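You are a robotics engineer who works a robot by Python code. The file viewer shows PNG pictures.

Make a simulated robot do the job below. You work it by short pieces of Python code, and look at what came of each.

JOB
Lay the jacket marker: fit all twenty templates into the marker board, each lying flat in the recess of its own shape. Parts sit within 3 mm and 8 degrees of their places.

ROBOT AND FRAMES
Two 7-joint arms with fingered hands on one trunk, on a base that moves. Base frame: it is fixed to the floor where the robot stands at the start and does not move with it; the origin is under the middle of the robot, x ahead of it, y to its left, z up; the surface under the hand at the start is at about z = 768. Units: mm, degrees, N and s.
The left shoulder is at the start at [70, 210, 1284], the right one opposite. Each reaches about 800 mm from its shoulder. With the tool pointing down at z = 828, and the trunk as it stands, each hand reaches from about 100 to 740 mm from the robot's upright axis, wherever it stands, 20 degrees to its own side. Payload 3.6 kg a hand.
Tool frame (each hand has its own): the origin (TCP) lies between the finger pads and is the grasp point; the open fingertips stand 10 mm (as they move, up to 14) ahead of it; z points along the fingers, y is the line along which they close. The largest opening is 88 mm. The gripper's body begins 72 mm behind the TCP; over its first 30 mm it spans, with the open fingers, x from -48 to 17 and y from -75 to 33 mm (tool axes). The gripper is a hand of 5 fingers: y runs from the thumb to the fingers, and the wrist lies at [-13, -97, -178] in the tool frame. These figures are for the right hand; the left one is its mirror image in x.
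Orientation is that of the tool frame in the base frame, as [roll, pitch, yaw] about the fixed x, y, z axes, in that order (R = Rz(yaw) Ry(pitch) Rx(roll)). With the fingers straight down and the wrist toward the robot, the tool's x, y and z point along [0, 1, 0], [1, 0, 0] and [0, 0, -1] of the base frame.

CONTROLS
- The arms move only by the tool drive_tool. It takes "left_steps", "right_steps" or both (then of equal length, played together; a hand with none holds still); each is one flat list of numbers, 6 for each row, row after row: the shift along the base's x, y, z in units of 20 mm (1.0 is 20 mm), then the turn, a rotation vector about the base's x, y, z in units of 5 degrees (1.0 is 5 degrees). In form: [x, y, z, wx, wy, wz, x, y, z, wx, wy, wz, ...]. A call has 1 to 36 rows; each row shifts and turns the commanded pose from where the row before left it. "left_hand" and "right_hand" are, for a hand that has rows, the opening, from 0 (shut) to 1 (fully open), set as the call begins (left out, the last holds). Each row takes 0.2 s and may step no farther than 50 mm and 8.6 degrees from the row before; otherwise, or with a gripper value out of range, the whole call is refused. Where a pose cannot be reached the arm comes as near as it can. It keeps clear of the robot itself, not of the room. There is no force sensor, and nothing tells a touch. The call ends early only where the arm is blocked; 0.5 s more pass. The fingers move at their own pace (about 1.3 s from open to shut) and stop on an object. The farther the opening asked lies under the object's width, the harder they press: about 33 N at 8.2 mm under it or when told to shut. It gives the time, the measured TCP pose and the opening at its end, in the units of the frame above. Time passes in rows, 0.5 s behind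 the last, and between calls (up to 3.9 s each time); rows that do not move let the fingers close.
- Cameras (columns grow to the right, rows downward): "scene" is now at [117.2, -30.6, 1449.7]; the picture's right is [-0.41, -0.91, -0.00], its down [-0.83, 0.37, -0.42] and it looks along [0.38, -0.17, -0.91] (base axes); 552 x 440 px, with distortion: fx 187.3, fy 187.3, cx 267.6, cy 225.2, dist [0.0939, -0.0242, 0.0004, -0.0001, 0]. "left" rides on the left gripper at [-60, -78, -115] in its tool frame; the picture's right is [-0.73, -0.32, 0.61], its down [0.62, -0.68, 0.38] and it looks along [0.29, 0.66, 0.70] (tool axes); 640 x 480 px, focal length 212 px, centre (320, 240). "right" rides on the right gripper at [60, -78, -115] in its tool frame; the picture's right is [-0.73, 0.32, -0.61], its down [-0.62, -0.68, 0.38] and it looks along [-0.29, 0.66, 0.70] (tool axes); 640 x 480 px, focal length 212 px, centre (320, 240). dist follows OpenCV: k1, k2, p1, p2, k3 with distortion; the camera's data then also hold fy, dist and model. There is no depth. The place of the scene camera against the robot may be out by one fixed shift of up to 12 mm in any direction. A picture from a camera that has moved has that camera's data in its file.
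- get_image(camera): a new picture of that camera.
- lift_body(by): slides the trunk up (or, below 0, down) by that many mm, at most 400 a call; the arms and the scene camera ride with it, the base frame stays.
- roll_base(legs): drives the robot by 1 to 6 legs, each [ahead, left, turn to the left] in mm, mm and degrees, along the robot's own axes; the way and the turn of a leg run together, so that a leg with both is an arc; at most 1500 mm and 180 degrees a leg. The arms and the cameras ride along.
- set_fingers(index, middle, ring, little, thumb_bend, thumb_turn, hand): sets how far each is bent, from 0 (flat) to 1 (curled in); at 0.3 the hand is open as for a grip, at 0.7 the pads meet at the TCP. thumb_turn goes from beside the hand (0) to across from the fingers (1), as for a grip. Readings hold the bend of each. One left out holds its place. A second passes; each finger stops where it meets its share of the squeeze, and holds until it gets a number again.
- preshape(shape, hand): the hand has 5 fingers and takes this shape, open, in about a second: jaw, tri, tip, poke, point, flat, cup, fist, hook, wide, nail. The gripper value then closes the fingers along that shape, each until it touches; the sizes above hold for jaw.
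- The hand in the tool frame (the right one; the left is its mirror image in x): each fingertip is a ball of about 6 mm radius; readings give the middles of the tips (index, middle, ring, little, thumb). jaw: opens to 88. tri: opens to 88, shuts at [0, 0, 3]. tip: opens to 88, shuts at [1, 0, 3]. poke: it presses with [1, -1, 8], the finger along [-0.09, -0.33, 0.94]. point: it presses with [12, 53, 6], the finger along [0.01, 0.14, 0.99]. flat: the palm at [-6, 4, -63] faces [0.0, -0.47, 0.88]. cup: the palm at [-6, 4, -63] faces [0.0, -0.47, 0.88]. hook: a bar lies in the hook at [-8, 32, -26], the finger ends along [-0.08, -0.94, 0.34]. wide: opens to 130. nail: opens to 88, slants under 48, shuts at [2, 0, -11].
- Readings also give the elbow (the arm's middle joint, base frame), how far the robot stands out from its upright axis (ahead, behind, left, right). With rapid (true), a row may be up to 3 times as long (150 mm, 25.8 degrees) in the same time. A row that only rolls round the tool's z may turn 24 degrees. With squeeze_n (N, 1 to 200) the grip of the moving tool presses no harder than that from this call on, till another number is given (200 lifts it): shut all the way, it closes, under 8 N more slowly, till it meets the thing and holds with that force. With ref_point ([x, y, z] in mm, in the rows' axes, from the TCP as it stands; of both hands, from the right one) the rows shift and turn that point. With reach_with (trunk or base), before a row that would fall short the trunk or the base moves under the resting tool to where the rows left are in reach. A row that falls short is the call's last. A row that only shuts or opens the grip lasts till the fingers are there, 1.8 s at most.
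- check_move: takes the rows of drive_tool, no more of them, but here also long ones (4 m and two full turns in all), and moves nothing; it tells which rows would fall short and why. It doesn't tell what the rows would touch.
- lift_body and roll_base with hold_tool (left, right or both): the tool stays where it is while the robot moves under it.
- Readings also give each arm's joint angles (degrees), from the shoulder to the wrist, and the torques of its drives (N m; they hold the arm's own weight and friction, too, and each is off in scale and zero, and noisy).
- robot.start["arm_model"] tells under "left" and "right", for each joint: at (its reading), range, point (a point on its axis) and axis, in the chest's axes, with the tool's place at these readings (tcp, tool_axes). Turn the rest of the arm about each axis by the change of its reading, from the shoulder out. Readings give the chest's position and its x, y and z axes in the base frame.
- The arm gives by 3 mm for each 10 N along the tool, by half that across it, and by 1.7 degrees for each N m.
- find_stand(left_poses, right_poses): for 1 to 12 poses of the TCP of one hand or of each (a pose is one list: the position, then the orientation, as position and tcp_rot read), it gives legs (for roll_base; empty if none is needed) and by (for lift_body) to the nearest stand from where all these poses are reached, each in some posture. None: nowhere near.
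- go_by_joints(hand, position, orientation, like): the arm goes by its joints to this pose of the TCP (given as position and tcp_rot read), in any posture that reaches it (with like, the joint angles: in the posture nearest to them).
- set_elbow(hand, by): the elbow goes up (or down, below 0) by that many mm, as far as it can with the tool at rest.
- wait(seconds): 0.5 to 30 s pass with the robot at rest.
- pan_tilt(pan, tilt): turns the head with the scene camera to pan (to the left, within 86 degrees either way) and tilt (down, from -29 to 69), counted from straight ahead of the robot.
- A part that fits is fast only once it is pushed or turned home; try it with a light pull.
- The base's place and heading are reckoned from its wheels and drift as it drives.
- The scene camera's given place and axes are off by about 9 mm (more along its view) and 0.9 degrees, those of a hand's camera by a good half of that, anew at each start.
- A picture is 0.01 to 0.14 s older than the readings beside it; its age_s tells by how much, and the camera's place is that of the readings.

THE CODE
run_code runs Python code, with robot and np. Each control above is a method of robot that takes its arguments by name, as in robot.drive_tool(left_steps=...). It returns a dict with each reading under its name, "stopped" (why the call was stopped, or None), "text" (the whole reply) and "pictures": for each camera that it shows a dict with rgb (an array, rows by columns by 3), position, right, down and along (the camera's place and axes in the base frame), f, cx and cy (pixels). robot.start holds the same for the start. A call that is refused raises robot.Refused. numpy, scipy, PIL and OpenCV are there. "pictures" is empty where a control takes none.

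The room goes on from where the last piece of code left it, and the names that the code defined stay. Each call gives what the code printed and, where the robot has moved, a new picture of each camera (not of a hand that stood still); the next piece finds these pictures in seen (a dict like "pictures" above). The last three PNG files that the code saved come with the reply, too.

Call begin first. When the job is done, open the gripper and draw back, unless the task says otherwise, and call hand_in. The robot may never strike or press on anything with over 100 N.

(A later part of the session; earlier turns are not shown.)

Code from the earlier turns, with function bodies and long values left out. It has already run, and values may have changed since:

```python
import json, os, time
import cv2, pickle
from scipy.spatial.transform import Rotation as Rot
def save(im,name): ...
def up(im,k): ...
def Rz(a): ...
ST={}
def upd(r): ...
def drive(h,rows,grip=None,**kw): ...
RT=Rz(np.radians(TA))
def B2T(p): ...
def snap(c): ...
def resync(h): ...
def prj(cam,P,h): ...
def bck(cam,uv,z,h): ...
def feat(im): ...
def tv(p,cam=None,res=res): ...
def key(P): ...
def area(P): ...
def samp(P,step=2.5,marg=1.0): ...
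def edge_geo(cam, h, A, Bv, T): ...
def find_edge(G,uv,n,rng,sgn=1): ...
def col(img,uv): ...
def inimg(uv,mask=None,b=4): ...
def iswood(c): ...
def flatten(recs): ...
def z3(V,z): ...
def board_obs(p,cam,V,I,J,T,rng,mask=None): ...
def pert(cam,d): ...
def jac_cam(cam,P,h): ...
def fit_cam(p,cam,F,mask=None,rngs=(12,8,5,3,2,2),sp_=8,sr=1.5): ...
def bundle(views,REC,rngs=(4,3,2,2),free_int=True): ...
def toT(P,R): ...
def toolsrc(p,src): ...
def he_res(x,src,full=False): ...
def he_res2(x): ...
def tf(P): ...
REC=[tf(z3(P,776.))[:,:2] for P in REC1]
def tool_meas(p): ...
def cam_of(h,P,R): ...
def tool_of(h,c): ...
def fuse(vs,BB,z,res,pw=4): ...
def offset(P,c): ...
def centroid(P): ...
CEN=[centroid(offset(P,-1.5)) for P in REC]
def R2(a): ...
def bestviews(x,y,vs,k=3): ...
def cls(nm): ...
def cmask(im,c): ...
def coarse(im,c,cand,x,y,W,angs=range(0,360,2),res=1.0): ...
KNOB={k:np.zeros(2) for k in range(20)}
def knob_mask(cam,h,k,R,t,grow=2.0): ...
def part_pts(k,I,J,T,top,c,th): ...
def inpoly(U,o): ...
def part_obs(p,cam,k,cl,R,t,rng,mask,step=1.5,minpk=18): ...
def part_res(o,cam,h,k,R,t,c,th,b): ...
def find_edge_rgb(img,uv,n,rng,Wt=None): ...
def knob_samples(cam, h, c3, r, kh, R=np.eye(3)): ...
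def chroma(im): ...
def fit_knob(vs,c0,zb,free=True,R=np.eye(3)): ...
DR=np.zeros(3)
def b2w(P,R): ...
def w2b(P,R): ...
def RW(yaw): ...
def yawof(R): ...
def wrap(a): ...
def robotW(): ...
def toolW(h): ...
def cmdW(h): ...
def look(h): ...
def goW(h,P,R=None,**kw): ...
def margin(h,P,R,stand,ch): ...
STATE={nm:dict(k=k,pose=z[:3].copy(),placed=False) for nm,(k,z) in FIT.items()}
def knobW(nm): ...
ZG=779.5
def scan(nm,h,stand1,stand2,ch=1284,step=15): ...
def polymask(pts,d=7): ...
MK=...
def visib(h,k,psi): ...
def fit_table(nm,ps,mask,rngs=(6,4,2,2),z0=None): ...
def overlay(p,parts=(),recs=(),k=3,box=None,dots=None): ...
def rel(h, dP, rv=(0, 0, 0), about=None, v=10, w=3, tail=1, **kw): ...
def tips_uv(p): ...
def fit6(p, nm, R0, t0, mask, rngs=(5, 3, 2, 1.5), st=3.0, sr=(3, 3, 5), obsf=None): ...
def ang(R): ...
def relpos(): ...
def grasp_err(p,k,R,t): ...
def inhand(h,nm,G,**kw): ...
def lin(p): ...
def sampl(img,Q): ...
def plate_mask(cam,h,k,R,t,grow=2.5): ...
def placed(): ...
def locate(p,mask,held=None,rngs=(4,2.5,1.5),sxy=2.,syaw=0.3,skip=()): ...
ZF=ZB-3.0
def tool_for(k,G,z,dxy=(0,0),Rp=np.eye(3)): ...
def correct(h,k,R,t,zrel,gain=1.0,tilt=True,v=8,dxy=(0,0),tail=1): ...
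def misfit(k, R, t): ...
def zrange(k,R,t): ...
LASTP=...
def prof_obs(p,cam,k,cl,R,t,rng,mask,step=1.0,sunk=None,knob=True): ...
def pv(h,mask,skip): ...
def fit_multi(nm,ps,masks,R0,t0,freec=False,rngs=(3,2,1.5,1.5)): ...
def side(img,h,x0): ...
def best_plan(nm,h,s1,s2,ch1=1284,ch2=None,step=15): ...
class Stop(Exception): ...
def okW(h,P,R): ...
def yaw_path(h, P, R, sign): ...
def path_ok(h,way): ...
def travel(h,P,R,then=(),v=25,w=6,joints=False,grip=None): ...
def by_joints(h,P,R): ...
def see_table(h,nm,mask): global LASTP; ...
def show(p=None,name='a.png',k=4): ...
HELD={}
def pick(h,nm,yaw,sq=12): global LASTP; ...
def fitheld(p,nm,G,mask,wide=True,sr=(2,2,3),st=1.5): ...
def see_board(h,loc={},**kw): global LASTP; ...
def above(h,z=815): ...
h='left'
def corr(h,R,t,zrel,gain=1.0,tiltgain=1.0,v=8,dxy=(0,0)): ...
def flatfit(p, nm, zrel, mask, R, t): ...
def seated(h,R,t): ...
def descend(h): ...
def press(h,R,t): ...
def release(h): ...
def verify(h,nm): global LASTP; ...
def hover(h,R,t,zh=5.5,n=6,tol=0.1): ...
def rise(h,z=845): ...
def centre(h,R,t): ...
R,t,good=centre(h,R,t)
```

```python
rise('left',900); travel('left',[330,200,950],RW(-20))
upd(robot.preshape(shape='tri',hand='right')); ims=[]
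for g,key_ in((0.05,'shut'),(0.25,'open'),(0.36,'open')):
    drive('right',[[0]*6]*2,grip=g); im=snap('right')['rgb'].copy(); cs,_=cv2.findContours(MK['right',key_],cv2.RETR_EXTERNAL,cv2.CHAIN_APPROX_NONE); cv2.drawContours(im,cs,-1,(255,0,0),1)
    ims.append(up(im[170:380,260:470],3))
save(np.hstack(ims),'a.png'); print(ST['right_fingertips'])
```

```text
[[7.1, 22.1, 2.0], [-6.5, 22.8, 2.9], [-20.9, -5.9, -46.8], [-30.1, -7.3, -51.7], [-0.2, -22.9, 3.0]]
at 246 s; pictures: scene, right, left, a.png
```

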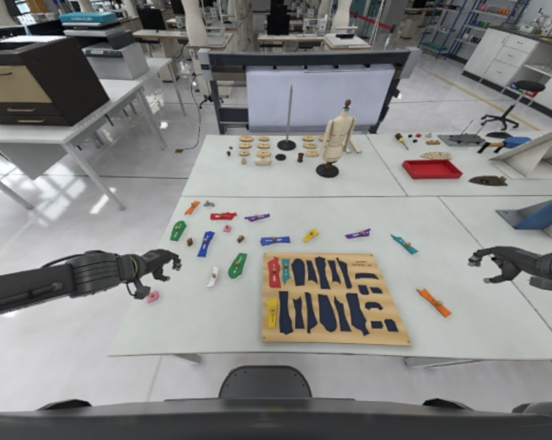

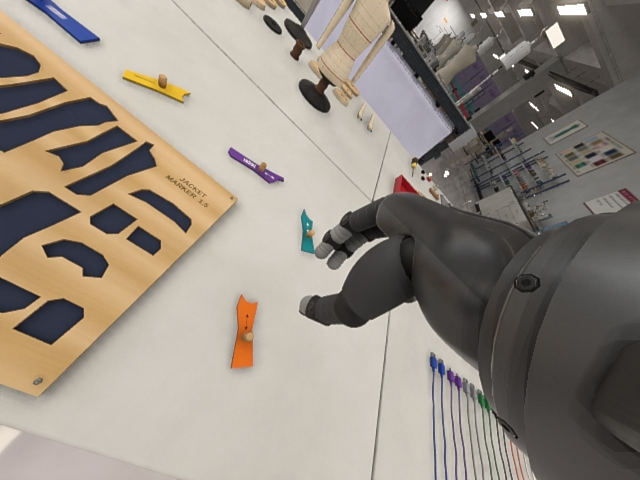

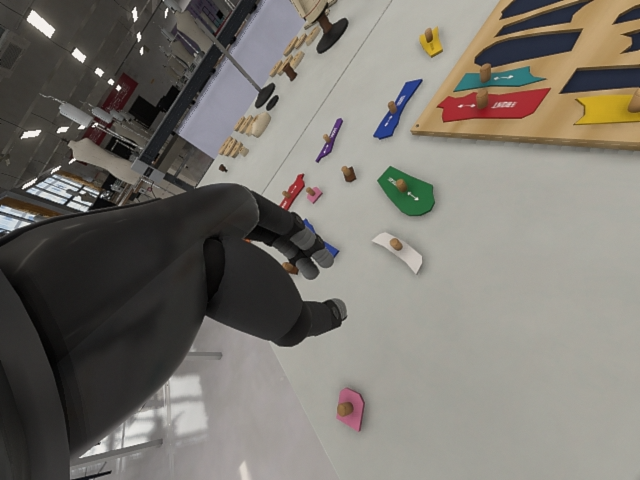

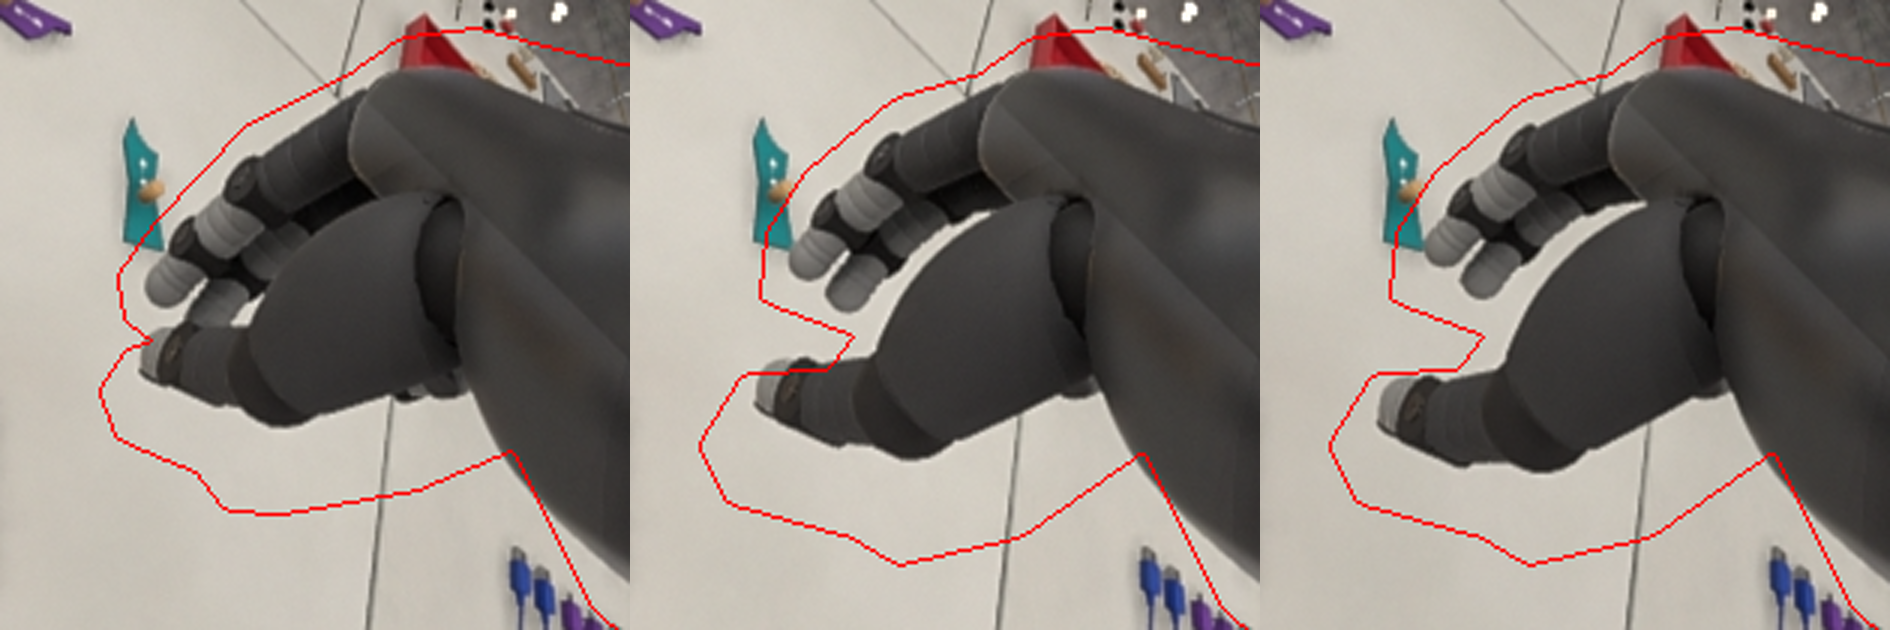

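```python
rA=[(640,195),(540,225),(470,213),(433,205),(403,193),(388,194)]; rB=[(415,303),(423,313),(470,370),(500,420),(545,470),(555,480),(640,480)]
MK['right','shut']=polymask(rA+[(382,201),(363,208),(338,222),(318,245),(308,260),(307,270),(311,276),(306,285),(305,296),(315,302),(332,307),(342,310),(353,315),(373,309),(393,305)]+rB)
MK['right','open']=polymask(rA+[(378,199),(360,205),(341,211),(322,232),(313,250),(312,261),(326,274),(340,274),(343,288),(313,288),(301,296),(299,304),(299,315),(327,326),(353,328),(373,320),(407,303)]+rB)
MK['left','open']|=polymask([(300,292),(338,292),(348,305),(340,320),(300,320)])
def wiggle(h,r=1.0,a=0.8):
    pts=[(r,0,a),(0,r,0),(-r,0,-a),(0,-r,0),(r,0,-a),(0,r,0),(-r,0,a),(0,-r,0),(0,0,0)]; cur=np.zeros(3); rows=[]; M=(Rz(np.radians(DR[2]))@RT.T).T
    for q in pts:
        d=np.array(q)-cur; cur=np.array(q); rows+=[list(np.r_[M@[d[0],d[1],0]/20,0,0,d[2]/5]),[0]*6]
    drive(h,rows)
def insert(h):
    R,t,good=descend(h); k=STATE[HELD[h][0]]['k']
    for i in range(3):
        if good: break
        e=np.r_[CEN[k]-t[:2],0]; print(' not seated: slide',e.round(2))
        rel(h,e*1.1,(0,0,-ang(R)[2]),v=1.0); R,t,err=see_board(h); good=seated(h,R,t)
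    if good: R,t,good=centre(h,R,t)
    if not good: show(); raise Stop('not seated')
    im=show(name=None,k=2); g=release(h); save(np.vstack([im,show(name=None,k=2)]),'a.png')
    if not g: raise Stop('verify failed')
    rise(h)
rb=robotW(); print(best_plan('orangeR','right',rb,rb,1284)[:4])
h='right'; pick(h,'orangeR',-60); insert(h)
```

```text
[(np.float64(44.9), 90, -63, 44, 30, 0.66), (np.float64(41.1), 75, -78, 35, 39, 0.54), (np.float64(41.1), 30, -123, 29, 59, 0.54), (np.float64(40.8), 45, -108, 29, 55, 0.53)]
 table orangeR [ 327.4 -672.3  760.1] -153.1 172 1.0 0.08
 table orangeR [ 329.  -672.2  760.3] -153.0 130 1.0 0.09
 table orangeR [ 326.8 -672.3  760.2] -153.0 119 0.99 0.09
 grasp err [-0.7 -0.7 -0.2]
 held: width 3.3 tilt [ 2.1  2.6 -1.9] G [ 7.6  0.7 19.5] [ 8.1  1.3 20.7] 147 0.99 0.07
 err [ 1.08  1.35 48.58  0.11  1.92 -3.6 ] mis 3.93 z [46.9 50.5] | loc 1084 0.1 [-0.1 -0.6 -0.5] | part 125 0.82 0.09 dG [-0.1 -0.4 -1.4] [-0.1  1.9 -3.5]
 err [-1.22  1.23 28.74  0.86 -0.6  -0.45] mis 1.54 z [27.9 29.5] | loc 1009 0.12 [-0.  -0.8 -0. ] | part 151 0.98 0.09 dG [-0.1  0.3  0.3] [ 1.  -0.6 -0.5]
 err [-0.49 -0.4  10.87 -0.66 -0.12  0.05] mis 0.05 z [10.6 11.1] | loc 937 0.13 [-0.  -0.1 -0.4] | part 139 0.91 0.07 dG [ 0.1 -0.2 -0. ] [-0.8 -0.  -0. ]
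 err [-0.61 -2.07  4.03 -1.24  1.37  1.45] mis 2.89 z [2.5 5.7] | loc 902 0.12 [ 0.2 -0.4 -0.6] | part 148 0.97 0.08 dG [ 0.6 -0.4  0.4] [-0.5  1.5  1.4]
 err [ 0.18 -0.66  5.22 -1.01  1.03  0.5 ] mis 0.48 z [4.  6.5] | loc 896 0.12 [-0.4  0.1 -0.5] | part 152 0.99 0.08 dG [ 0.3 -0.  -0.3] [-0.2  0.  -0.1]
 err [-0.09 -0.1   5.62 -0.29  0.81 -0.33] mis -0.19 z [4.8 6.5] | loc 885 0.12 [ 0.3  0.2 -0.3] | part 148 0.97 0.08 dG [ 0.3  0.1 -0.1] [ 0.2  0.3 -0.2]
 err [ 0.49 -0.54 -0.12 -0.3  -0.39 -0.2 ] mis 0.1 z [-0.5  0.3] | loc 862 0.12 [ 0.6 -0.2 -0.3] | part 152 1.0 0.1 dG [-0.1 -0.3 -0.2] [-0.1 -1.2  0.1]
  as seated: [ 0.5  -0.58] 0.07 mis 0.13 1.0 0.16 -> True
 err [ 0.3  -0.13 -0.29 -0.2  -0.46 -0.45] mis -0.08 z [-0.7  0.2] | loc 864 0.12 [ 0.4 -0.1 -0.1] | part 152 1.0 0.11 dG [-0.1  0.1 -0.1] [ 0.1 -0.  -0.2]
  as seated: [ 0.28 -0.3 ] -0.11 mis -0.21 1.0 0.19 -> True
 released orangeR free fit [-0.24 -0.19 -0.42  0.28 -0.63 -0.53] 1.0 0.08 | flat [-0.28 -0.43] -0.22 mis 0.06 1.0 0.1 | loc 988 0.11
at 275 s; pictures: scene, right, a.png
```

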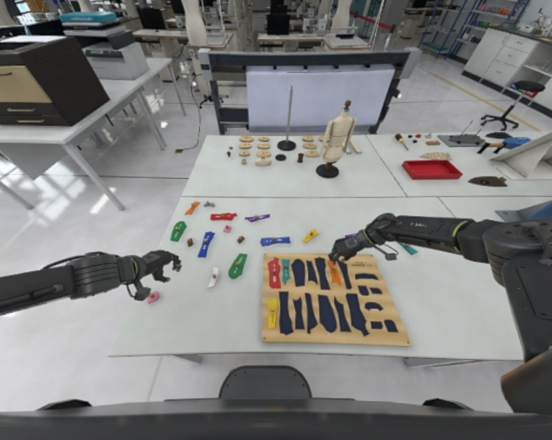

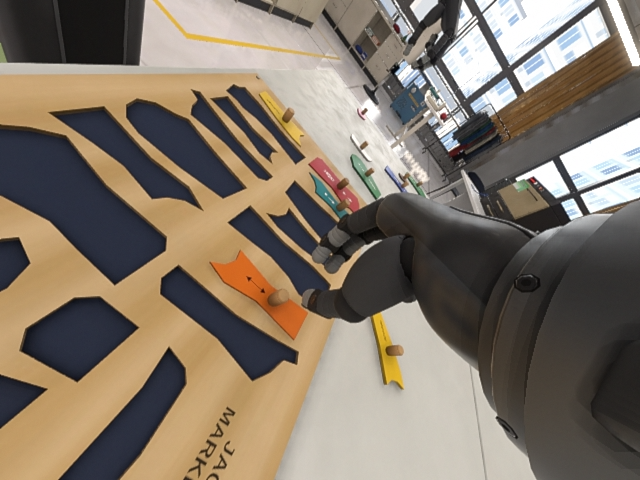

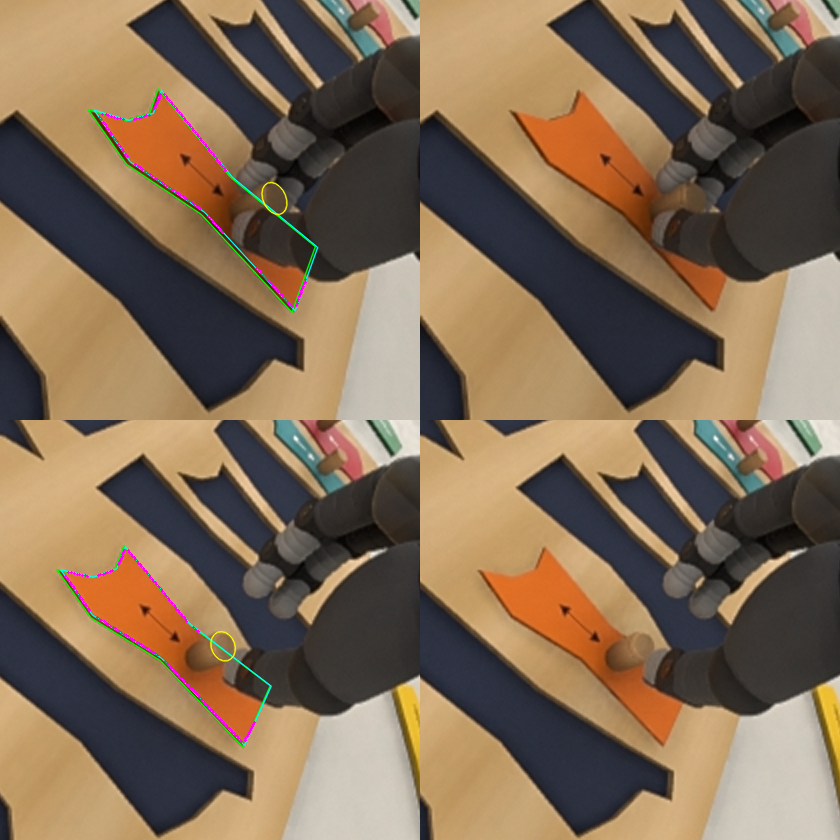

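```python
from functools import lru_cache
@lru_cache(None)
def mg(h,x,y,z,yaw,st,ch): return float(margin(h,np.array([x,y,z]),RW(yaw),st,ch)[0])
@lru_cache(None)
def vis(h,k,psi): return float(visib(h,k,psi))
def plan(nm,h,s1,s2,ch1,ch2,k=None,th=None):
    S=STATE[nm]; k=S['k'] if k is None else k; th=S['pose'][2] if th is None else th; a=knobW(nm).round(); b=(CEN[k]+KNOB[k]).round(); out=[]
    for psi in range(-180,180,15):
        m2=mg(h,b[0],b[1],ZG+8,psi,s2,ch2)
        if m2<3: continue
        yw=round(wrap(psi+th)); m1=mg(h,a[0],a[1],ZG,yw,s1,ch1)
        if m1<3: continue
        v=vis(h,k,psi); out.append((round(min(m1,m2,25)+30*v,1),psi,yw,round(m1),round(m2),round(v,2)))
    return sorted(out,reverse=True)
t0=time.time()
stands=[(0,y,0) for y in(20,-80,-200,-320,-440,-560)]
for nm,S in STATE.items():
    if S['placed']: continue
    res_=[]
    for hh in (('right',) if S['pose'][1]<-200 else ('left','right') if S['pose'][1]<0 else('left',)):
        for s1 in stands:
            for s2 in stands:
                o=plan(nm,hh,s1,s2,1204,1204)
                if o: res_.append((round(o[0][0]-abs(s1[1]-s2[1])*0.01-(3 if s1!=s2 else 0),1),hh,s1[1],s2[1],o[0][1:]))
    res_.sort(reverse=True); same=[r for r in res_ if r[2]==r[3]]
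    print(nm,S['k'],res_[:2],'| same:',same[:3])
print(time.time()-t0)
```

```text
orangeL 9 [] | same: []
grey 17 [] | same: []
redF 13 [] | same: []
purpleL 10 [] | same: []
greenF 11 [(43.1, 'left', -80, -200, (-135, 42, 28, 32, 0.74)), (42.1, 'left', 20, -200, (-135, 42, 30, 32, 0.74))] | same: [(40.1, 'left', -80, -80, (-120, 57, 22, 18, 0.74))]
pinkF 19 [(20.0, 'left', -80, -440, (-30, -41, 24, 12, 0.5)), (19.1, 'left', -200, -560, (0, -11, 31, 9, 0.55))] | same: []
brown1 16 [(18.8, 'left', -80, -440, (-180, 116, 13, 13, 0.41)), (17.3, 'left', -80, -560, (-180, 116, 13, 13, 0.41))] | same: []
blueL 4 [(41.6, 'left', -200, -200, (-30, -34, 35, 26, 0.55)), (40.5, 'left', -200, -560, (0, -4, 51, 27, 0.74))] | same: [(41.6, 'left', -200, -200, (-30, -34, 35, 26, 0.55)), (34.4, 'left', -320, -320, (0, -4, 23, 12, 0.74)), (32.0, 'left', -80, -80, (-60, -64, 35, 16, 0.54))]
brown2 18 [(36.9, 'left', -440, -440, (-165, 69, 26, 25, 0.41)), (30.4, 'left', -320, -320, (-165, 69, 18, 18, 0.41))] | same: [(36.9, 'left', -440, -440, (-165, 69, 26, 25, 0.41)), (30.4, 'left', -320, -320, (-165, 69, 18, 18, 0.41)), (17.5, 'left', -200, -200, (-135, 99, 4, 7, 0.44))]
blueM 8 [(50.0, 'right', 20, 20, (135, 50, 48, 27, 0.83)), (50.0, 'right', -80, -80, (135, 50, 44, 31, 0.83))] | same: [(50.0, 'right', 20, 20, (135, 50, 48, 27, 0.83)), (50.0, 'right', -80, -80, (135, 50, 44, 31, 0.83)), (49.4, 'right', -200, -200, (135, 50, 24, 33, 0.83))]
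yellowM 3 [(33.6, 'right', 20, 20, (150, -80, 15, 11, 0.75)), (33.6, 'right', -80, -80, (165, -65, 13, 12, 0.72))] | same: [(33.6, 'right', 20, 20, (150, -80, 15, 11, 0.75)), (33.6, 'right', -80, -80, (165, -65, 13, 12, 0.72)), (28.9, 'right', -200, -200, (-180, -50, 16, 8, 0.71))]
greenN 2 [(47.0, 'left', -440, -440, (-120, 43, 32, 24, 0.76)), (46.3, 'left', -320, -320, (-135, 28, 26, 24, 0.76))] | same: [(47.0, 'left', -440, -440, (-120, 43, 32, 24, 0.76)), (46.3, 'left', -320, -320, (-135, 28, 26, 24, 0.76)), (46.3, 'left', -560, -560, (-90, 73, 30, 27, 0.71))]
white 14 [(39.5, 'left', 20, -320, (-45, -141, 24, 28, 0.74)), (38.6, 'left', -80, -440, (-30, -126, 26, 25, 0.68))] | same: [(38.5, 'left', -440, -440, (-135, 129, 26, 26, 0.45)), (30.4, 'left', -320, -320, (-90, 174, 11, 29, 0.65)), (30.3, 'left', -560, -560, (-150, 114, 19, 17, 0.45))]
pinkN 15 [(40.0, 'left', -320, -320, (-105, 14, 48, 34, 0.5)), (35.8, 'left', -200, -320, (-105, 14, 44, 34, 0.5))] | same: [(40.0, 'left', -320, -320, (-105, 14, 48, 34, 0.5)), (33.2, 'left', -440, -440, (-45, 74, 21, 26, 0.39)), (26.7, 'left', -200, -200, (-90, 29, 40, 14, 0.42))]
purpleR 6 [(48.5, 'right', -320, -320, (120, 44, 33, 31, 0.78)), (48.5, 'right', -440, -440, (120, 44, 33, 33, 0.78))] | same: [(48.5, 'right', -320, -320, (120, 44, 33, 31, 0.78)), (48.5, 'right', -440, -440, (120, 44, 33, 33, 0.78)), (47.2, 'right', -200, -200, (105, 29, 30, 32, 0.74))]
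tealR 12 [(33.8, 'right', -440, -440, (60, 86, 22, 22, 0.4)), (29.9, 'right', -560, -560, (75, 101, 18, 21, 0.41))] | same: [(33.8, 'right', -440, -440, (60, 86, 22, 22, 0.4)), (29.9, 'right', -560, -560, (75, 101, 18, 21, 0.41)), (28.4, 'right', -200, -200, (-15, 11, 28, 6, 0.73))]
10.41770076751709
at 275 s; pictures: none, as the robot has not moved
```

```python
def relW(h,x,y,z,yaw):
    rb=robotW(); return np.r_[rb[:2]+R2(rb[2])@[x,y],z],RW(rb[2]+yaw)
def park(h,z=None):
    sg=1 if h=='left' else -1; z=z or max(900,ST['chest position'][2]-320); rise(h,min(z,880)); P,R=relW(h,400,sg*330,z,0)
    try: travel(h,P,R,v=35,w=8)
    except Stop as e: print(e); by_joints(h,P,R)
def stand(x,y,hd=0):
    assert min(toolW('left')[0][2],toolW('right')[0][2])>828 and x<=5
    rb=robotW(); d=R2(rb[2]).T@(np.array([x,y])-rb[:2]); dh=hd-rb[2]; legs=[[float(d[0]),float(d[1]),0]]
    if abs(dh)>1.5: legs=legs+[[0,0,float(dh)]]
    r=upd(robot.roll_base(legs=legs)); upd(robot.wait(seconds=0.5)); resync('left');resync('right'); print('stand',robotW().round(1))
    if r.get('stopped'): raise Stop('base stopped')
def trunk(ch):
    by=ch-ST['chest position'][2]
    if abs(by)<8: return
    assert min(toolW('left')[0][2],toolW('right')[0][2])+by>825
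    upd(robot.lift_body(by=float(by))); upd(robot.wait(seconds=0.5)); resync('left');resync('right'); print('chest',ST['chest position'][2])
def set_DR(P0,R0,P1,R1):
    global DR
    da=wrap(yawof(R1)-yawof(R0)); sh=P1[:2]-R2(da)@P0[:2]; DR=np.r_[R2(da)@DR[:2]+sh,DR[2]+da]; print('drift fix',(P1-P0).round(1),round(da,2),'DR',DR.round(2))
def reloc(h):
    global LASTP
    p=look(h); c0=p['c']; best=None; mk=MK[h,'shut' if h in HELD else 'open']; held=None
    if h in HELD: nm,G=HELD[h]; Pm,Rm=p['tool0']; held=(STATE[nm]['k'],Rm@G[0],Pm+Rm@G[1]); mk=mk|plate_mask(c0,h,*held,grow=6)
    for dx,dy in[(0,0),(6,0),(-6,0),(0,6),(0,-6),(0,12),(0,-12)]:
        p['c']=(c0[0],c0[1]+[dx,dy,0]); li=locate(p,mk,rngs=(9,6,4,2.5,1.5),sxy=10,syaw=1.0)
        if li['n'] and(best is None or li['n']*li['fr']>best[0]['n']*best[0]['fr']): best=(li,p['c'])
        if li['n']>250 and li['fr']>0.9 and li['e']<0.2: break
    li,p['c']=best; p['tool']=tool_of(h,p['c']); LASTP=p; print('reloc',li['n'],li['fr'],li['e'])
    if li['n']<120 or li['fr']<0.8: raise Stop('reloc poor')
    set_DR(*p['tool0'],*p['tool'])
rise('right',900); travel('right',[400,-400,940],RW(45))
stand(0,-80); trunk(1214); reloc('right'); print(robotW())
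for nm in('blueM','yellowM'): print(nm,best_plan(nm,'right',robotW(),robotW(),1214)[:4])
```

```text
stand [  2.2 -82.5   1. ]
chest 1214.1
reloc 1138 1.0 0.15
drift fix [-0.8  0.2  0. ] 0.03 DR [-0.98 -0.03  0.03]
[  1.22329962 -82.56507567   1.02975156]
blueM [(np.float64(50.0), 135, 50, 44, 31, 0.83), (np.float64(49.5), 120, 35, 45, 27, 0.82), (np.float64(48.9), 150, 65, 36, 27, 0.8), (np.float64(47.5), 165, 80, 25, 25, 0.77)]
yellowM [(np.float64(33.6), 150, -80, 11, 16, 0.75), (np.float64(33.1), 165, -65, 14, 11, 0.72), (np.float64(29.3), -180, -50, 17, 8, 0.71), (np.float64(26.8), -60, 70, 8, 4, 0.76)]
at 283 s; pictures: scene, right, left
```

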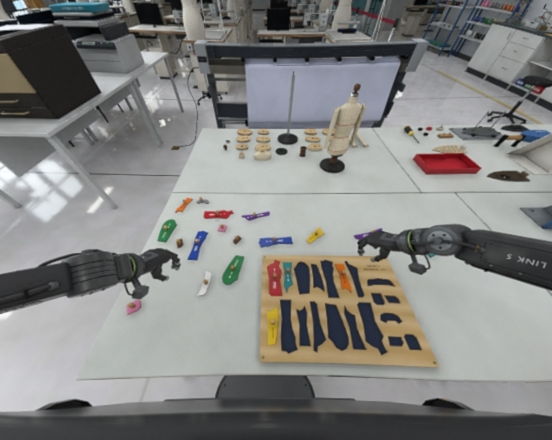

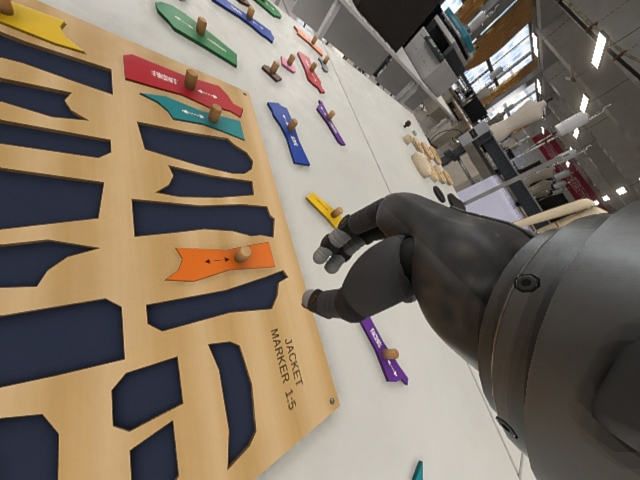

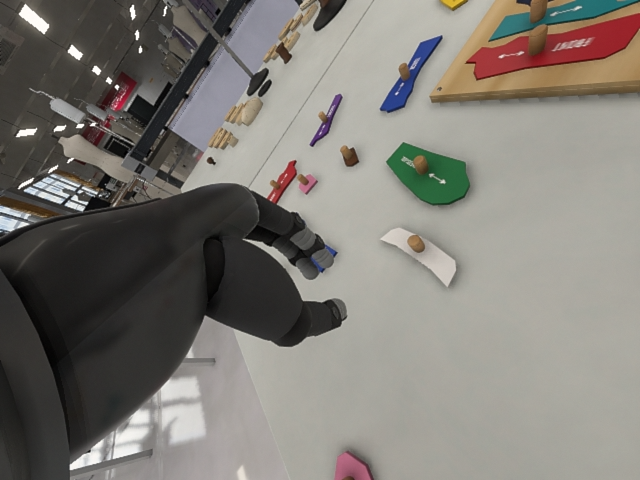

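```python
h='right'; pick(h,'blueM',40); insert(h); print(ST['right_joint angles'],B2T(ST['right_elbow']))
```

```text
table blueM [ 579.1 -111.8  761.3] -85.1 263 1.0 0.08
 table blueM [ 579.4 -112.5  761.2] -85.1 250 1.0 0.08
 table blueM [ 578.8 -111.9  759.9] -85.1 213 1.0 0.07
 table blueM [ 579.5 -112.3  759.8] -85.1 209 1.0 0.08
 grasp err [ 0.7 -0.3 -0.3]
 held: width 6.0 tilt [ 0.5  3.1 -6.8] G [-3.3 -2.1 19.6] [-2.5 -2.  19. ] 245 1.0 0.09
 err [-0.06 -2.88 47.86 -1.93  1.11  3.91] mis 6.44 z [45.8 49.9] | loc 406 0.15 [ 0.8 -0.2  0.1] | part 220 0.87 0.16 dG [ 0.8 -1.  -0.2] [-2.3  0.8  3.9]
 err [ 1.5   0.02 28.26  0.17 -0.24 -0.19] mis 0.98 z [27.9 28.6] | loc 376 0.18 [0.8 0.1 0.3] | part 245 0.98 0.11 dG [ 0.1 -0.1  0. ] [ 0.4 -0.1 -0.2]
 err [ 0.08  0.19 10.76 -0.22 -0.14 -0.22] mis -0.16 z [10.5 11. ] | loc 338 0.21 [ 1.   0.4 -0.8] | part 223 0.88 0.09 dG [0.  0.1 0.1] [-0.   0.1 -0. ]
 err [-0.95 -0.49  4.71 -0.36 -0.38 -0.43] mis 0.55 z [4.2 5.3] | loc 325 0.23 [-0.2  0.4  0.1] | part 211 0.85 0.08 dG [ 0.1  0.  -0.1] [-0.1 -0.3 -0.2]
 err [ 0.12 -0.32  5.81 -0.43 -0.31  0.08] mis -0.16 z [5.3 6.3] | loc 324 0.24 [ 0.3  0.5 -0.5] | part 211 0.85 0.08 dG [ 0. -0.  0.] [-0.  0.  0.]
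 err [-0.04  0.02  3.76  0.83 -0.49 -1.74] mis 1.63 z [2.9 4.7] | loc 323 0.23 [ 0.8 -0.  -0.6] | part 222 0.88 0.11 dG [ 0.5 -0.3 -1. ] [ 1.1 -0.1 -1.8]
  as seated: [-1.6   2.98] -0.89 mis 3.41 0.64 0.37 -> False
 not seated: slide [ 0.04 -0.02  0.  ]
 err [-0.02  0.03  3.77  0.85 -0.46 -1.72] mis 1.58 z [2.9 4.6] | loc 321 0.25 [ 1.4  0.3 -0.3] | part 219 0.86 0.09 dG [ 0.1  0.  -0. ] [-0.2  0.  -1.6]
  as seated: [-1.72  3.  ] -0.9 mis 3.45 0.6 0.36 -> False
 not seated: slide [ 0.02 -0.03  0.  ]
 err [-0.02  0.04  3.68  0.57 -0.53 -1.76] mis 1.64 z [2.9 4.5] | loc 316 0.24 [ 0.9 -0.1 -0.3] | part 224 0.89 0.12 dG [-0.5  0.1 -0.2] [-0.3 -0.1 -1.7]
  as seated: [-1.74  3.05] -0.87 mis 3.46 0.66 0.31 -> False
 not seated: slide [ 0.02 -0.04  0.  ]
 err [-0.03  0.17  3.76  0.28 -0.33 -1.71] mis 1.43 z [3.3 4.3] | loc 313 0.24 [ 1.4  0.2 -0.8] | part 209 0.84 0.08 dG [ 0.2 -0.2 -0.2] [-0.4  0.1 -1.6]
  as seated: [-1.98  3.35] -1.03 mis 3.94 0.62 0.24 -> False
Traceback (most recent call last):
  File "code51", line 1, in <module>
    h='right'; pick(h,'blueM',40); insert(h); print(ST['right_joint angles'],B2T(ST['right_elbow']))
                                   ~~~~~~^^^
  File "code48", line 18, in insert
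    if not good: show(); raise Stop('not seated')
                         ^^^^^^^^^^^^^^^^^^^^^^^^
Stop: not seated
at 307 s; pictures: scene, right, a.png
```

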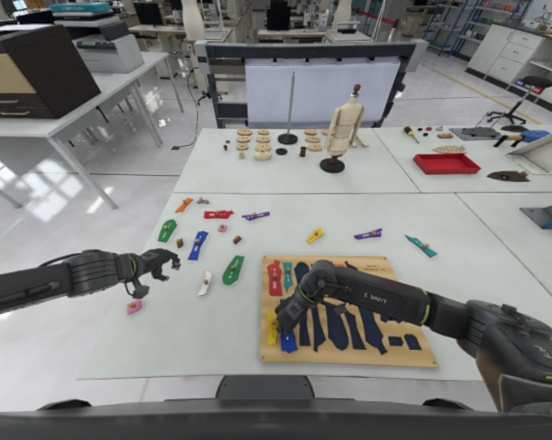

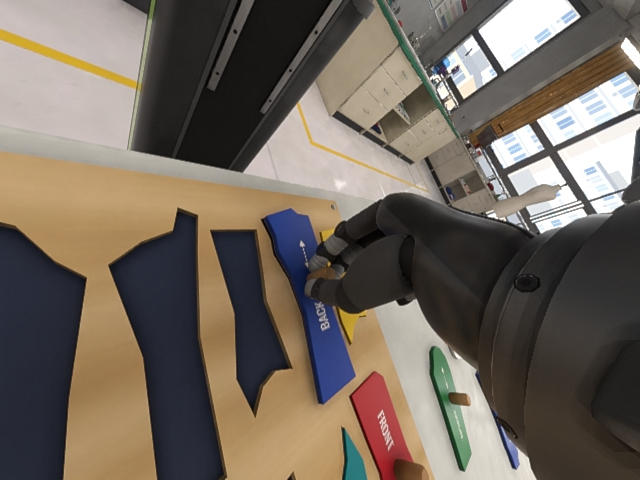

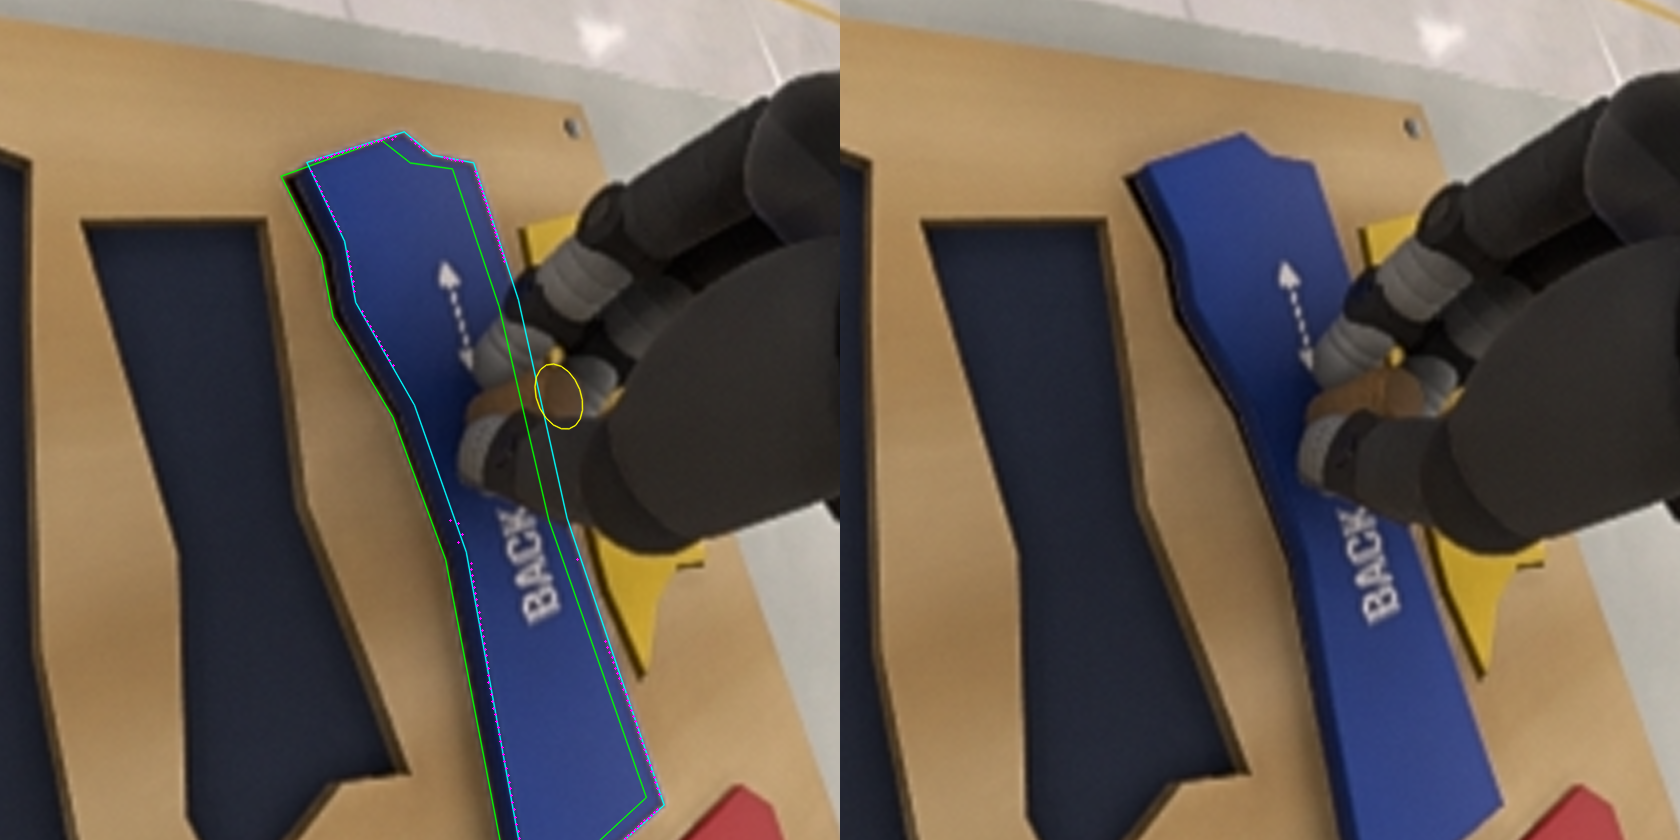

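```python
def retry(h):
    rel(h,[0,0,7],v=3,tail=3); R,t,err=see_board(h,sr=(1,1,5)); R,t=hover(h,R,t); return press(h,R,t)
def finish(h,R,t,good,tries=3):
    k=STATE[HELD[h][0]]['k']
    for i in range(tries):
        if good: break
        if abs(ang(R)[2])*np.ptp(REC[k][:,0])/115<0.6 and np.linalg.norm(CEN[k]-t[:2])>0.4:
            e=np.r_[CEN[k]-t[:2],0]; print(' not seated: slide',e.round(2))
            rel(h,e*1.2,v=1.0); R,t,err=see_board(h); good=seated(h,R,t)
            if good: break
        print(' retry'); R,t,good=retry(h)
    if good: R,t,good=centre(h,R,t)
    if not good: show(); raise Stop('not seated')
    im=show(name=None,k=2); g=release(h); save(np.vstack([im,show(name=None,k=2)]),'a.png')
    if not g: raise Stop('verify failed')
    rise(h)
def insert(h): finish(h,*descend(h))
finish(h,*retry(h),tries=2)
```

```text
err [ 4.64 -1.25 10.77 -5.72  5.69 17.12] mis 19.69 z [ 1.7 19.2] | loc 300 0.24 [ 0.9  0.5 -0.8] | part 173 0.6 0.23 dG [-3.5 -3.8 -3.4] [-5.8  6.1 18.6]
 err [-2.44  2.64  3.81 -0.46 -0.02  6.58] mis 10.44 z [3.6 4. ] | loc 338 0.23 [ 0.8 -0.3  0.5] | part 224 0.95 0.11 dG [2.7 4.1 3.8] [ 3.3 -2.1  0.8]
 err [-2.04  2.73  3.68 -0.41 -0.    6.32] mis 10.19 z [3.5 3.9] | loc 341 0.24 [ 0.7 -0.7  0.2] | part 215 0.95 0.09 dG [-0.5  0.5  0.2] [-0.  -0.1  4.4]
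 err [ 0.4   1.31  3.8   3.89  0.23 -1.54] mis 2.3 z [2.2 5.3] | loc 369 0.21 [ 0.4  0.3 -0.5] | part 211 0.89 0.15 dG [0.  0.8 1. ] [ 4.2  0.2 -3.4]
 err [-0.32 -0.58 -1.09 -0.03  0.01  0.02] mis 0.03 z [-1.1 -1.1] | loc 338 0.2 [ 1.5 -0.2 -0.3] | part 124 0.45 0.05 dG [ 1.5 -0.   6.3] [-1.8 -0.1  1. ]
Traceback (most recent call last):
  File "code52", line 19, in <module>
    finish(h,*retry(h),tries=2)
              ~~~~~^^^
  File "code52", line 3, in retry
    rel(h,[0,0,7],v=3,tail=3); R,t,err=see_board(h,sr=(1,1,5)); R,t=hover(h,R,t); return press(h,R,t)
                                                                    ~~~~~^^^^^^^
  File "code45", line 6, in hover
    corr(h,R,t,zh,gain=0.7,tiltgain=0.5 if np.abs(ang(R)[:2]).max()>0.8 else 0); R,t,err=see_board(h,sr=(0.3,0.3,3))
                                                                                         ~~~~~~~~~^^^^^^^^^^^^^^^^^^
  File "code43", line 89, in see_board
    if inf['fr']<0.55 or li['n']<40 or li['e']>0.4: raise Stop('poor fit over board')
                                                    ^^^^^^^^^^^^^^^^^^^^^^^^^^^^^^^^^
Stop: poor fit over board
at 313 s; pictures: scene, right
```

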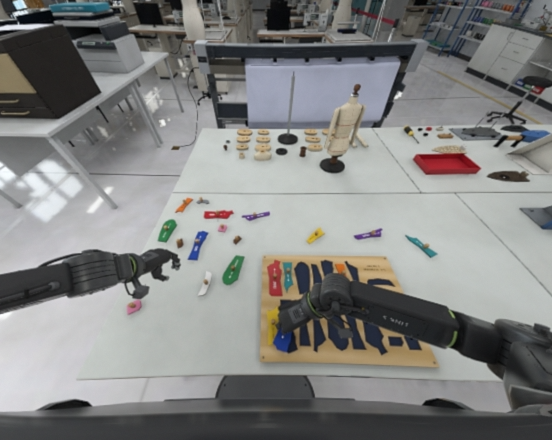

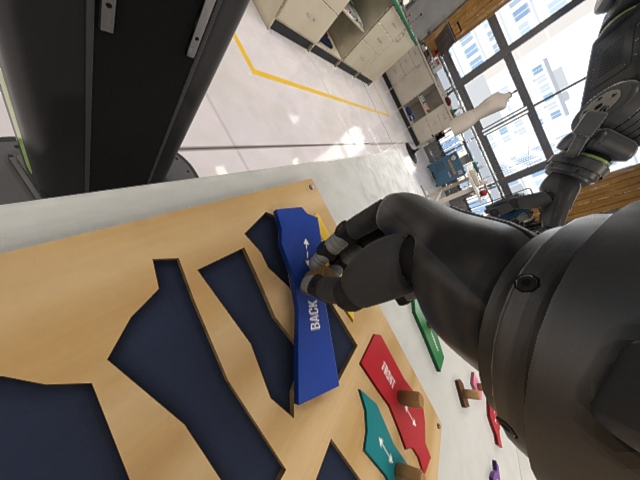

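```python
def refit_wide(p,nm,mask,yaw0):
    h=p['cam']; k=STATE[nm]['k']; Pm,Rm=tool_of(h,p['c']); best=None
    for a in np.arange(-36,37,6)+yaw0:
        R0=Rz(np.radians(a)); t0=Pm+Rm@[0,1,19.3]-R0@np.r_[KNOB[k],0]
        R,t,inf=fit6(p,nm,R0,t0,mask,obsf=prof_obs,rngs=(8,6,4,3,2,1.5),st=2,sr=(5,5,6))
        if best is None or inf['fr']*min(inf['n'],400)**0.3>best[2]['fr']*min(best[2]['n'],400)**0.3: best=(R,t,inf)
    R,t,inf=best; return R,t,inf,(Rm.T@R,Rm.T@(t-Pm))
rel(h,[0,0,24],v=6,tail=6); upd(robot.wait(seconds=1.5))
nm='blueM';k=8; p=look(h); li=locate(p,MK[h,'shut']); R,t,inf,G=refit_wide(p,nm,MK[h,'shut'],-10); p['fit']=(k,R,t,inf); LASTP=p
print((t-np.r_[CEN[k],ZF]).round(1),ang(R).round(1),inf['n'],inf['fr'],inf['e'],G[1].round(1),ST['right_gripper_width'],ST['right_fingertips'],ang(toolW(h)[1]).round(1)); show()
HELD[h]=(nm,G)
```

```text
[ 0.3 -1.4 28.9] [ 0.2 -2.1 -5.4] 232 0.96 0.09 [-2.3 -2.9 18.7] 5.4 [[6.9, 6.8, 3.3], [-6.6, 8.6, 3.0], [-21.6, -4.5, -55.3], [-31.1, -5.4, -59.3], [-0.1, -8.9, 3.2]] [ 178.8    7.8 -156.3]
at 317 s; pictures: scene, right, a.png
```

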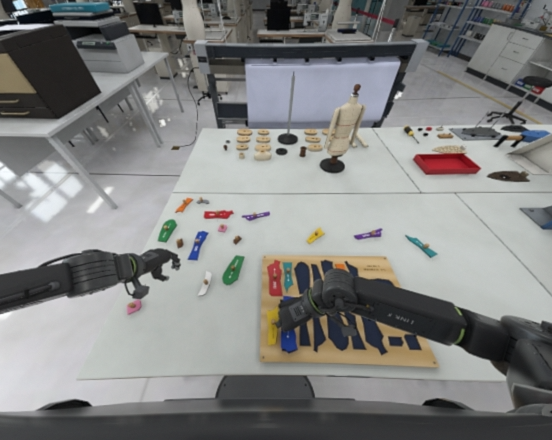

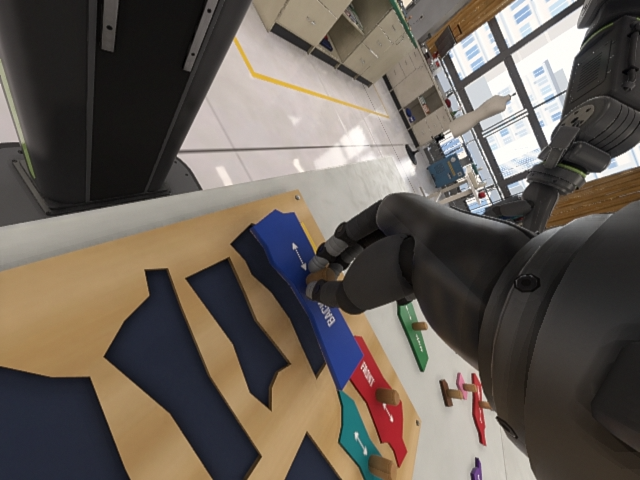

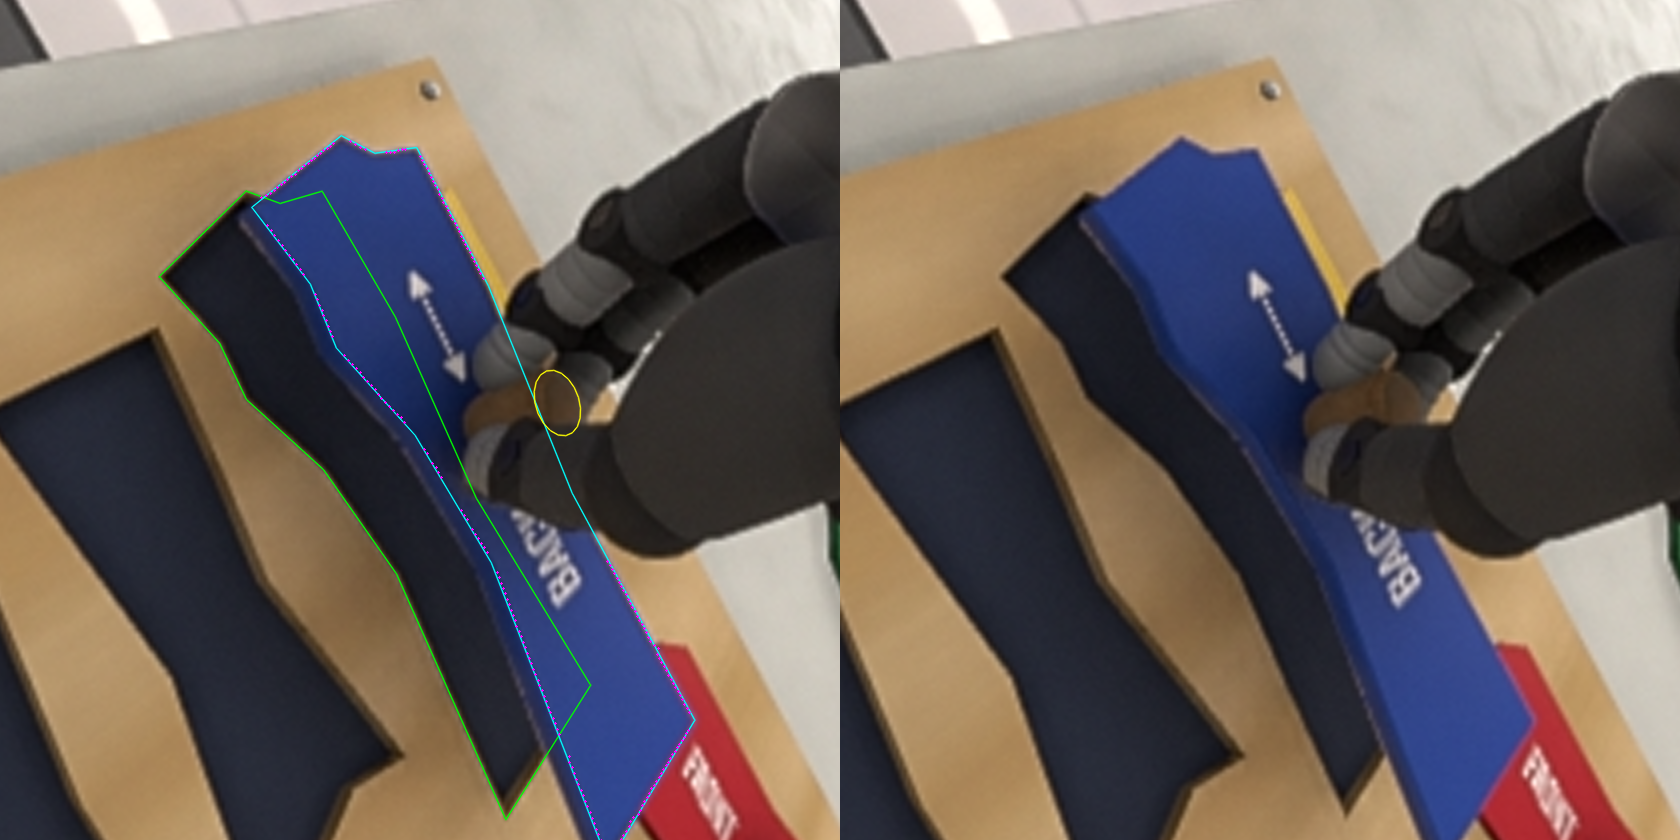

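```python
for i in range(6):
    upd(robot.wait(seconds=0.5)); print(ST['time'],ST['right_gripper_width'],ST['right_bend'],end=''); R,t,err=see_board(h,sr=(2,2,6))
for d in(3,-3,3,-3):
    rel(h,[0,0,d],v=3,tail=0); print(ST['time'],ST['right_gripper_width'],ST['right_bend'],end=''); R,t,err=see_board(h,sr=(2,2,6))
```

```text
317.4 5.5 [0.68, 0.69, 1.0, 1.0, 0.67, 1.0] err [ -0.17  -1.75  28.87   0.7   -2.39 -10.04] mis 13.8 z [26.  32.1] | loc 404 0.15 [ 1.6  0.6 -0.5] | part 235 0.95 0.09 dG [ 0.6 -0.1 -0. ] [ 0.4 -0.4 -4.7]
317.9 5.8 [0.68, 0.7, 1.0, 1.0, 0.67, 1.0] err [ -0.42  -2.16  28.99   0.93  -2.65 -13.29] mis 18.17 z [25.8 32.6] | loc 409 0.15 [ 1.6  0.6 -0.5] | part 229 0.92 0.11 dG [ 0.4 -0.3 -0.2] [ 0.2 -0.3 -3.2]
318.4 5.7 [0.68, 0.7, 1.0, 1.0, 0.67, 1.0] err [ -0.34  -2.21  29.03   0.63  -2.8  -12.99] mis 17.86 z [25.7 32.8] | loc 413 0.16 [ 1.6  0.6 -0.5] | part 235 0.94 0.11 dG [-0.  -0.1 -0. ] [-0.3 -0.1  0.3]
318.9 5.7 [0.68, 0.7, 1.0, 1.0, 0.67, 1.0] err [ -0.36  -2.2   29.02   0.64  -2.81 -13.01] mis 17.88 z [25.7 32.8] | loc 410 0.16 [ 1.6  0.6 -0.5] | part 234 0.93 0.11 dG [0. 0. 0.] [ 0. -0. -0.]
319.5 6.3 [0.68, 0.7, 1.0, 1.0, 0.66, 1.0] err [ -0.19  -2.18  29.07   0.04  -2.91 -11.47] mis 15.98 z [25.6 32.8] | loc 406 0.16 [ 1.6  0.6 -0.5] | part 236 0.94 0.11 dG [-0.2 -0.  -0. ] [-0.6  0.   1.5]
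320.0 6.3 [0.68, 0.7, 1.0, 1.0, 0.66, 1.0] err [ -0.19  -2.18  29.07   0.02  -2.91 -11.46] mis 15.97 z [25.6 32.7] | loc 409 0.15 [ 1.6  0.6 -0.5] | part 236 0.95 0.1 dG [-0. -0.  0.] [-0.  0.  0.]
320.5 6.3 [0.68, 0.7, 1.0, 1.0, 0.66, 1.0] err [  0.79  -2.7   32.63   0.09  -2.81 -11.35] mis 16.26 z [29.3 36.2] | loc 419 0.16 [-0.4  0.5  0.3] | part 243 0.98 0.1 dG [-0.  -0.  -0.1] [0.  0.1 0.1]
321.1 6.3 [0.68, 0.7, 1.0, 1.0, 0.66, 1.0] err [  0.61  -3.19  30.34  -0.01  -2.87 -11.42] mis 16.84 z [26.9 34. ] | loc 403 0.15 [ 1.6  0.2 -0.4] | part 240 0.96 0.11 dG [0. 0. 0.] [-0.1 -0.1 -0.1]
321.9 6.3 [0.68, 0.7, 1.0, 1.0, 0.66, 1.0] err [  0.52  -2.58  33.     0.02  -2.87 -11.38] mis 16.2 z [29.6 36.6] | loc 426 0.15 [ 0.6  0.7 -0.4] | part 239 0.96 0.1 dG [-0. -0. -0.] [0.  0.1 0.1]
322.4 6.3 [0.68, 0.7, 1.0, 1.0, 0.66, 1.0] err [  1.29  -2.06  30.79  -0.03  -2.85 -11.38] mis 15.61 z [27.4 34.4] | loc 410 0.16 [ 0.3 -0.2  0.5] | part 238 0.96 0.1 dG [-0.  0. -0.] [-0.1 -0.  -0. ]
at 322 s; pictures: scene
```

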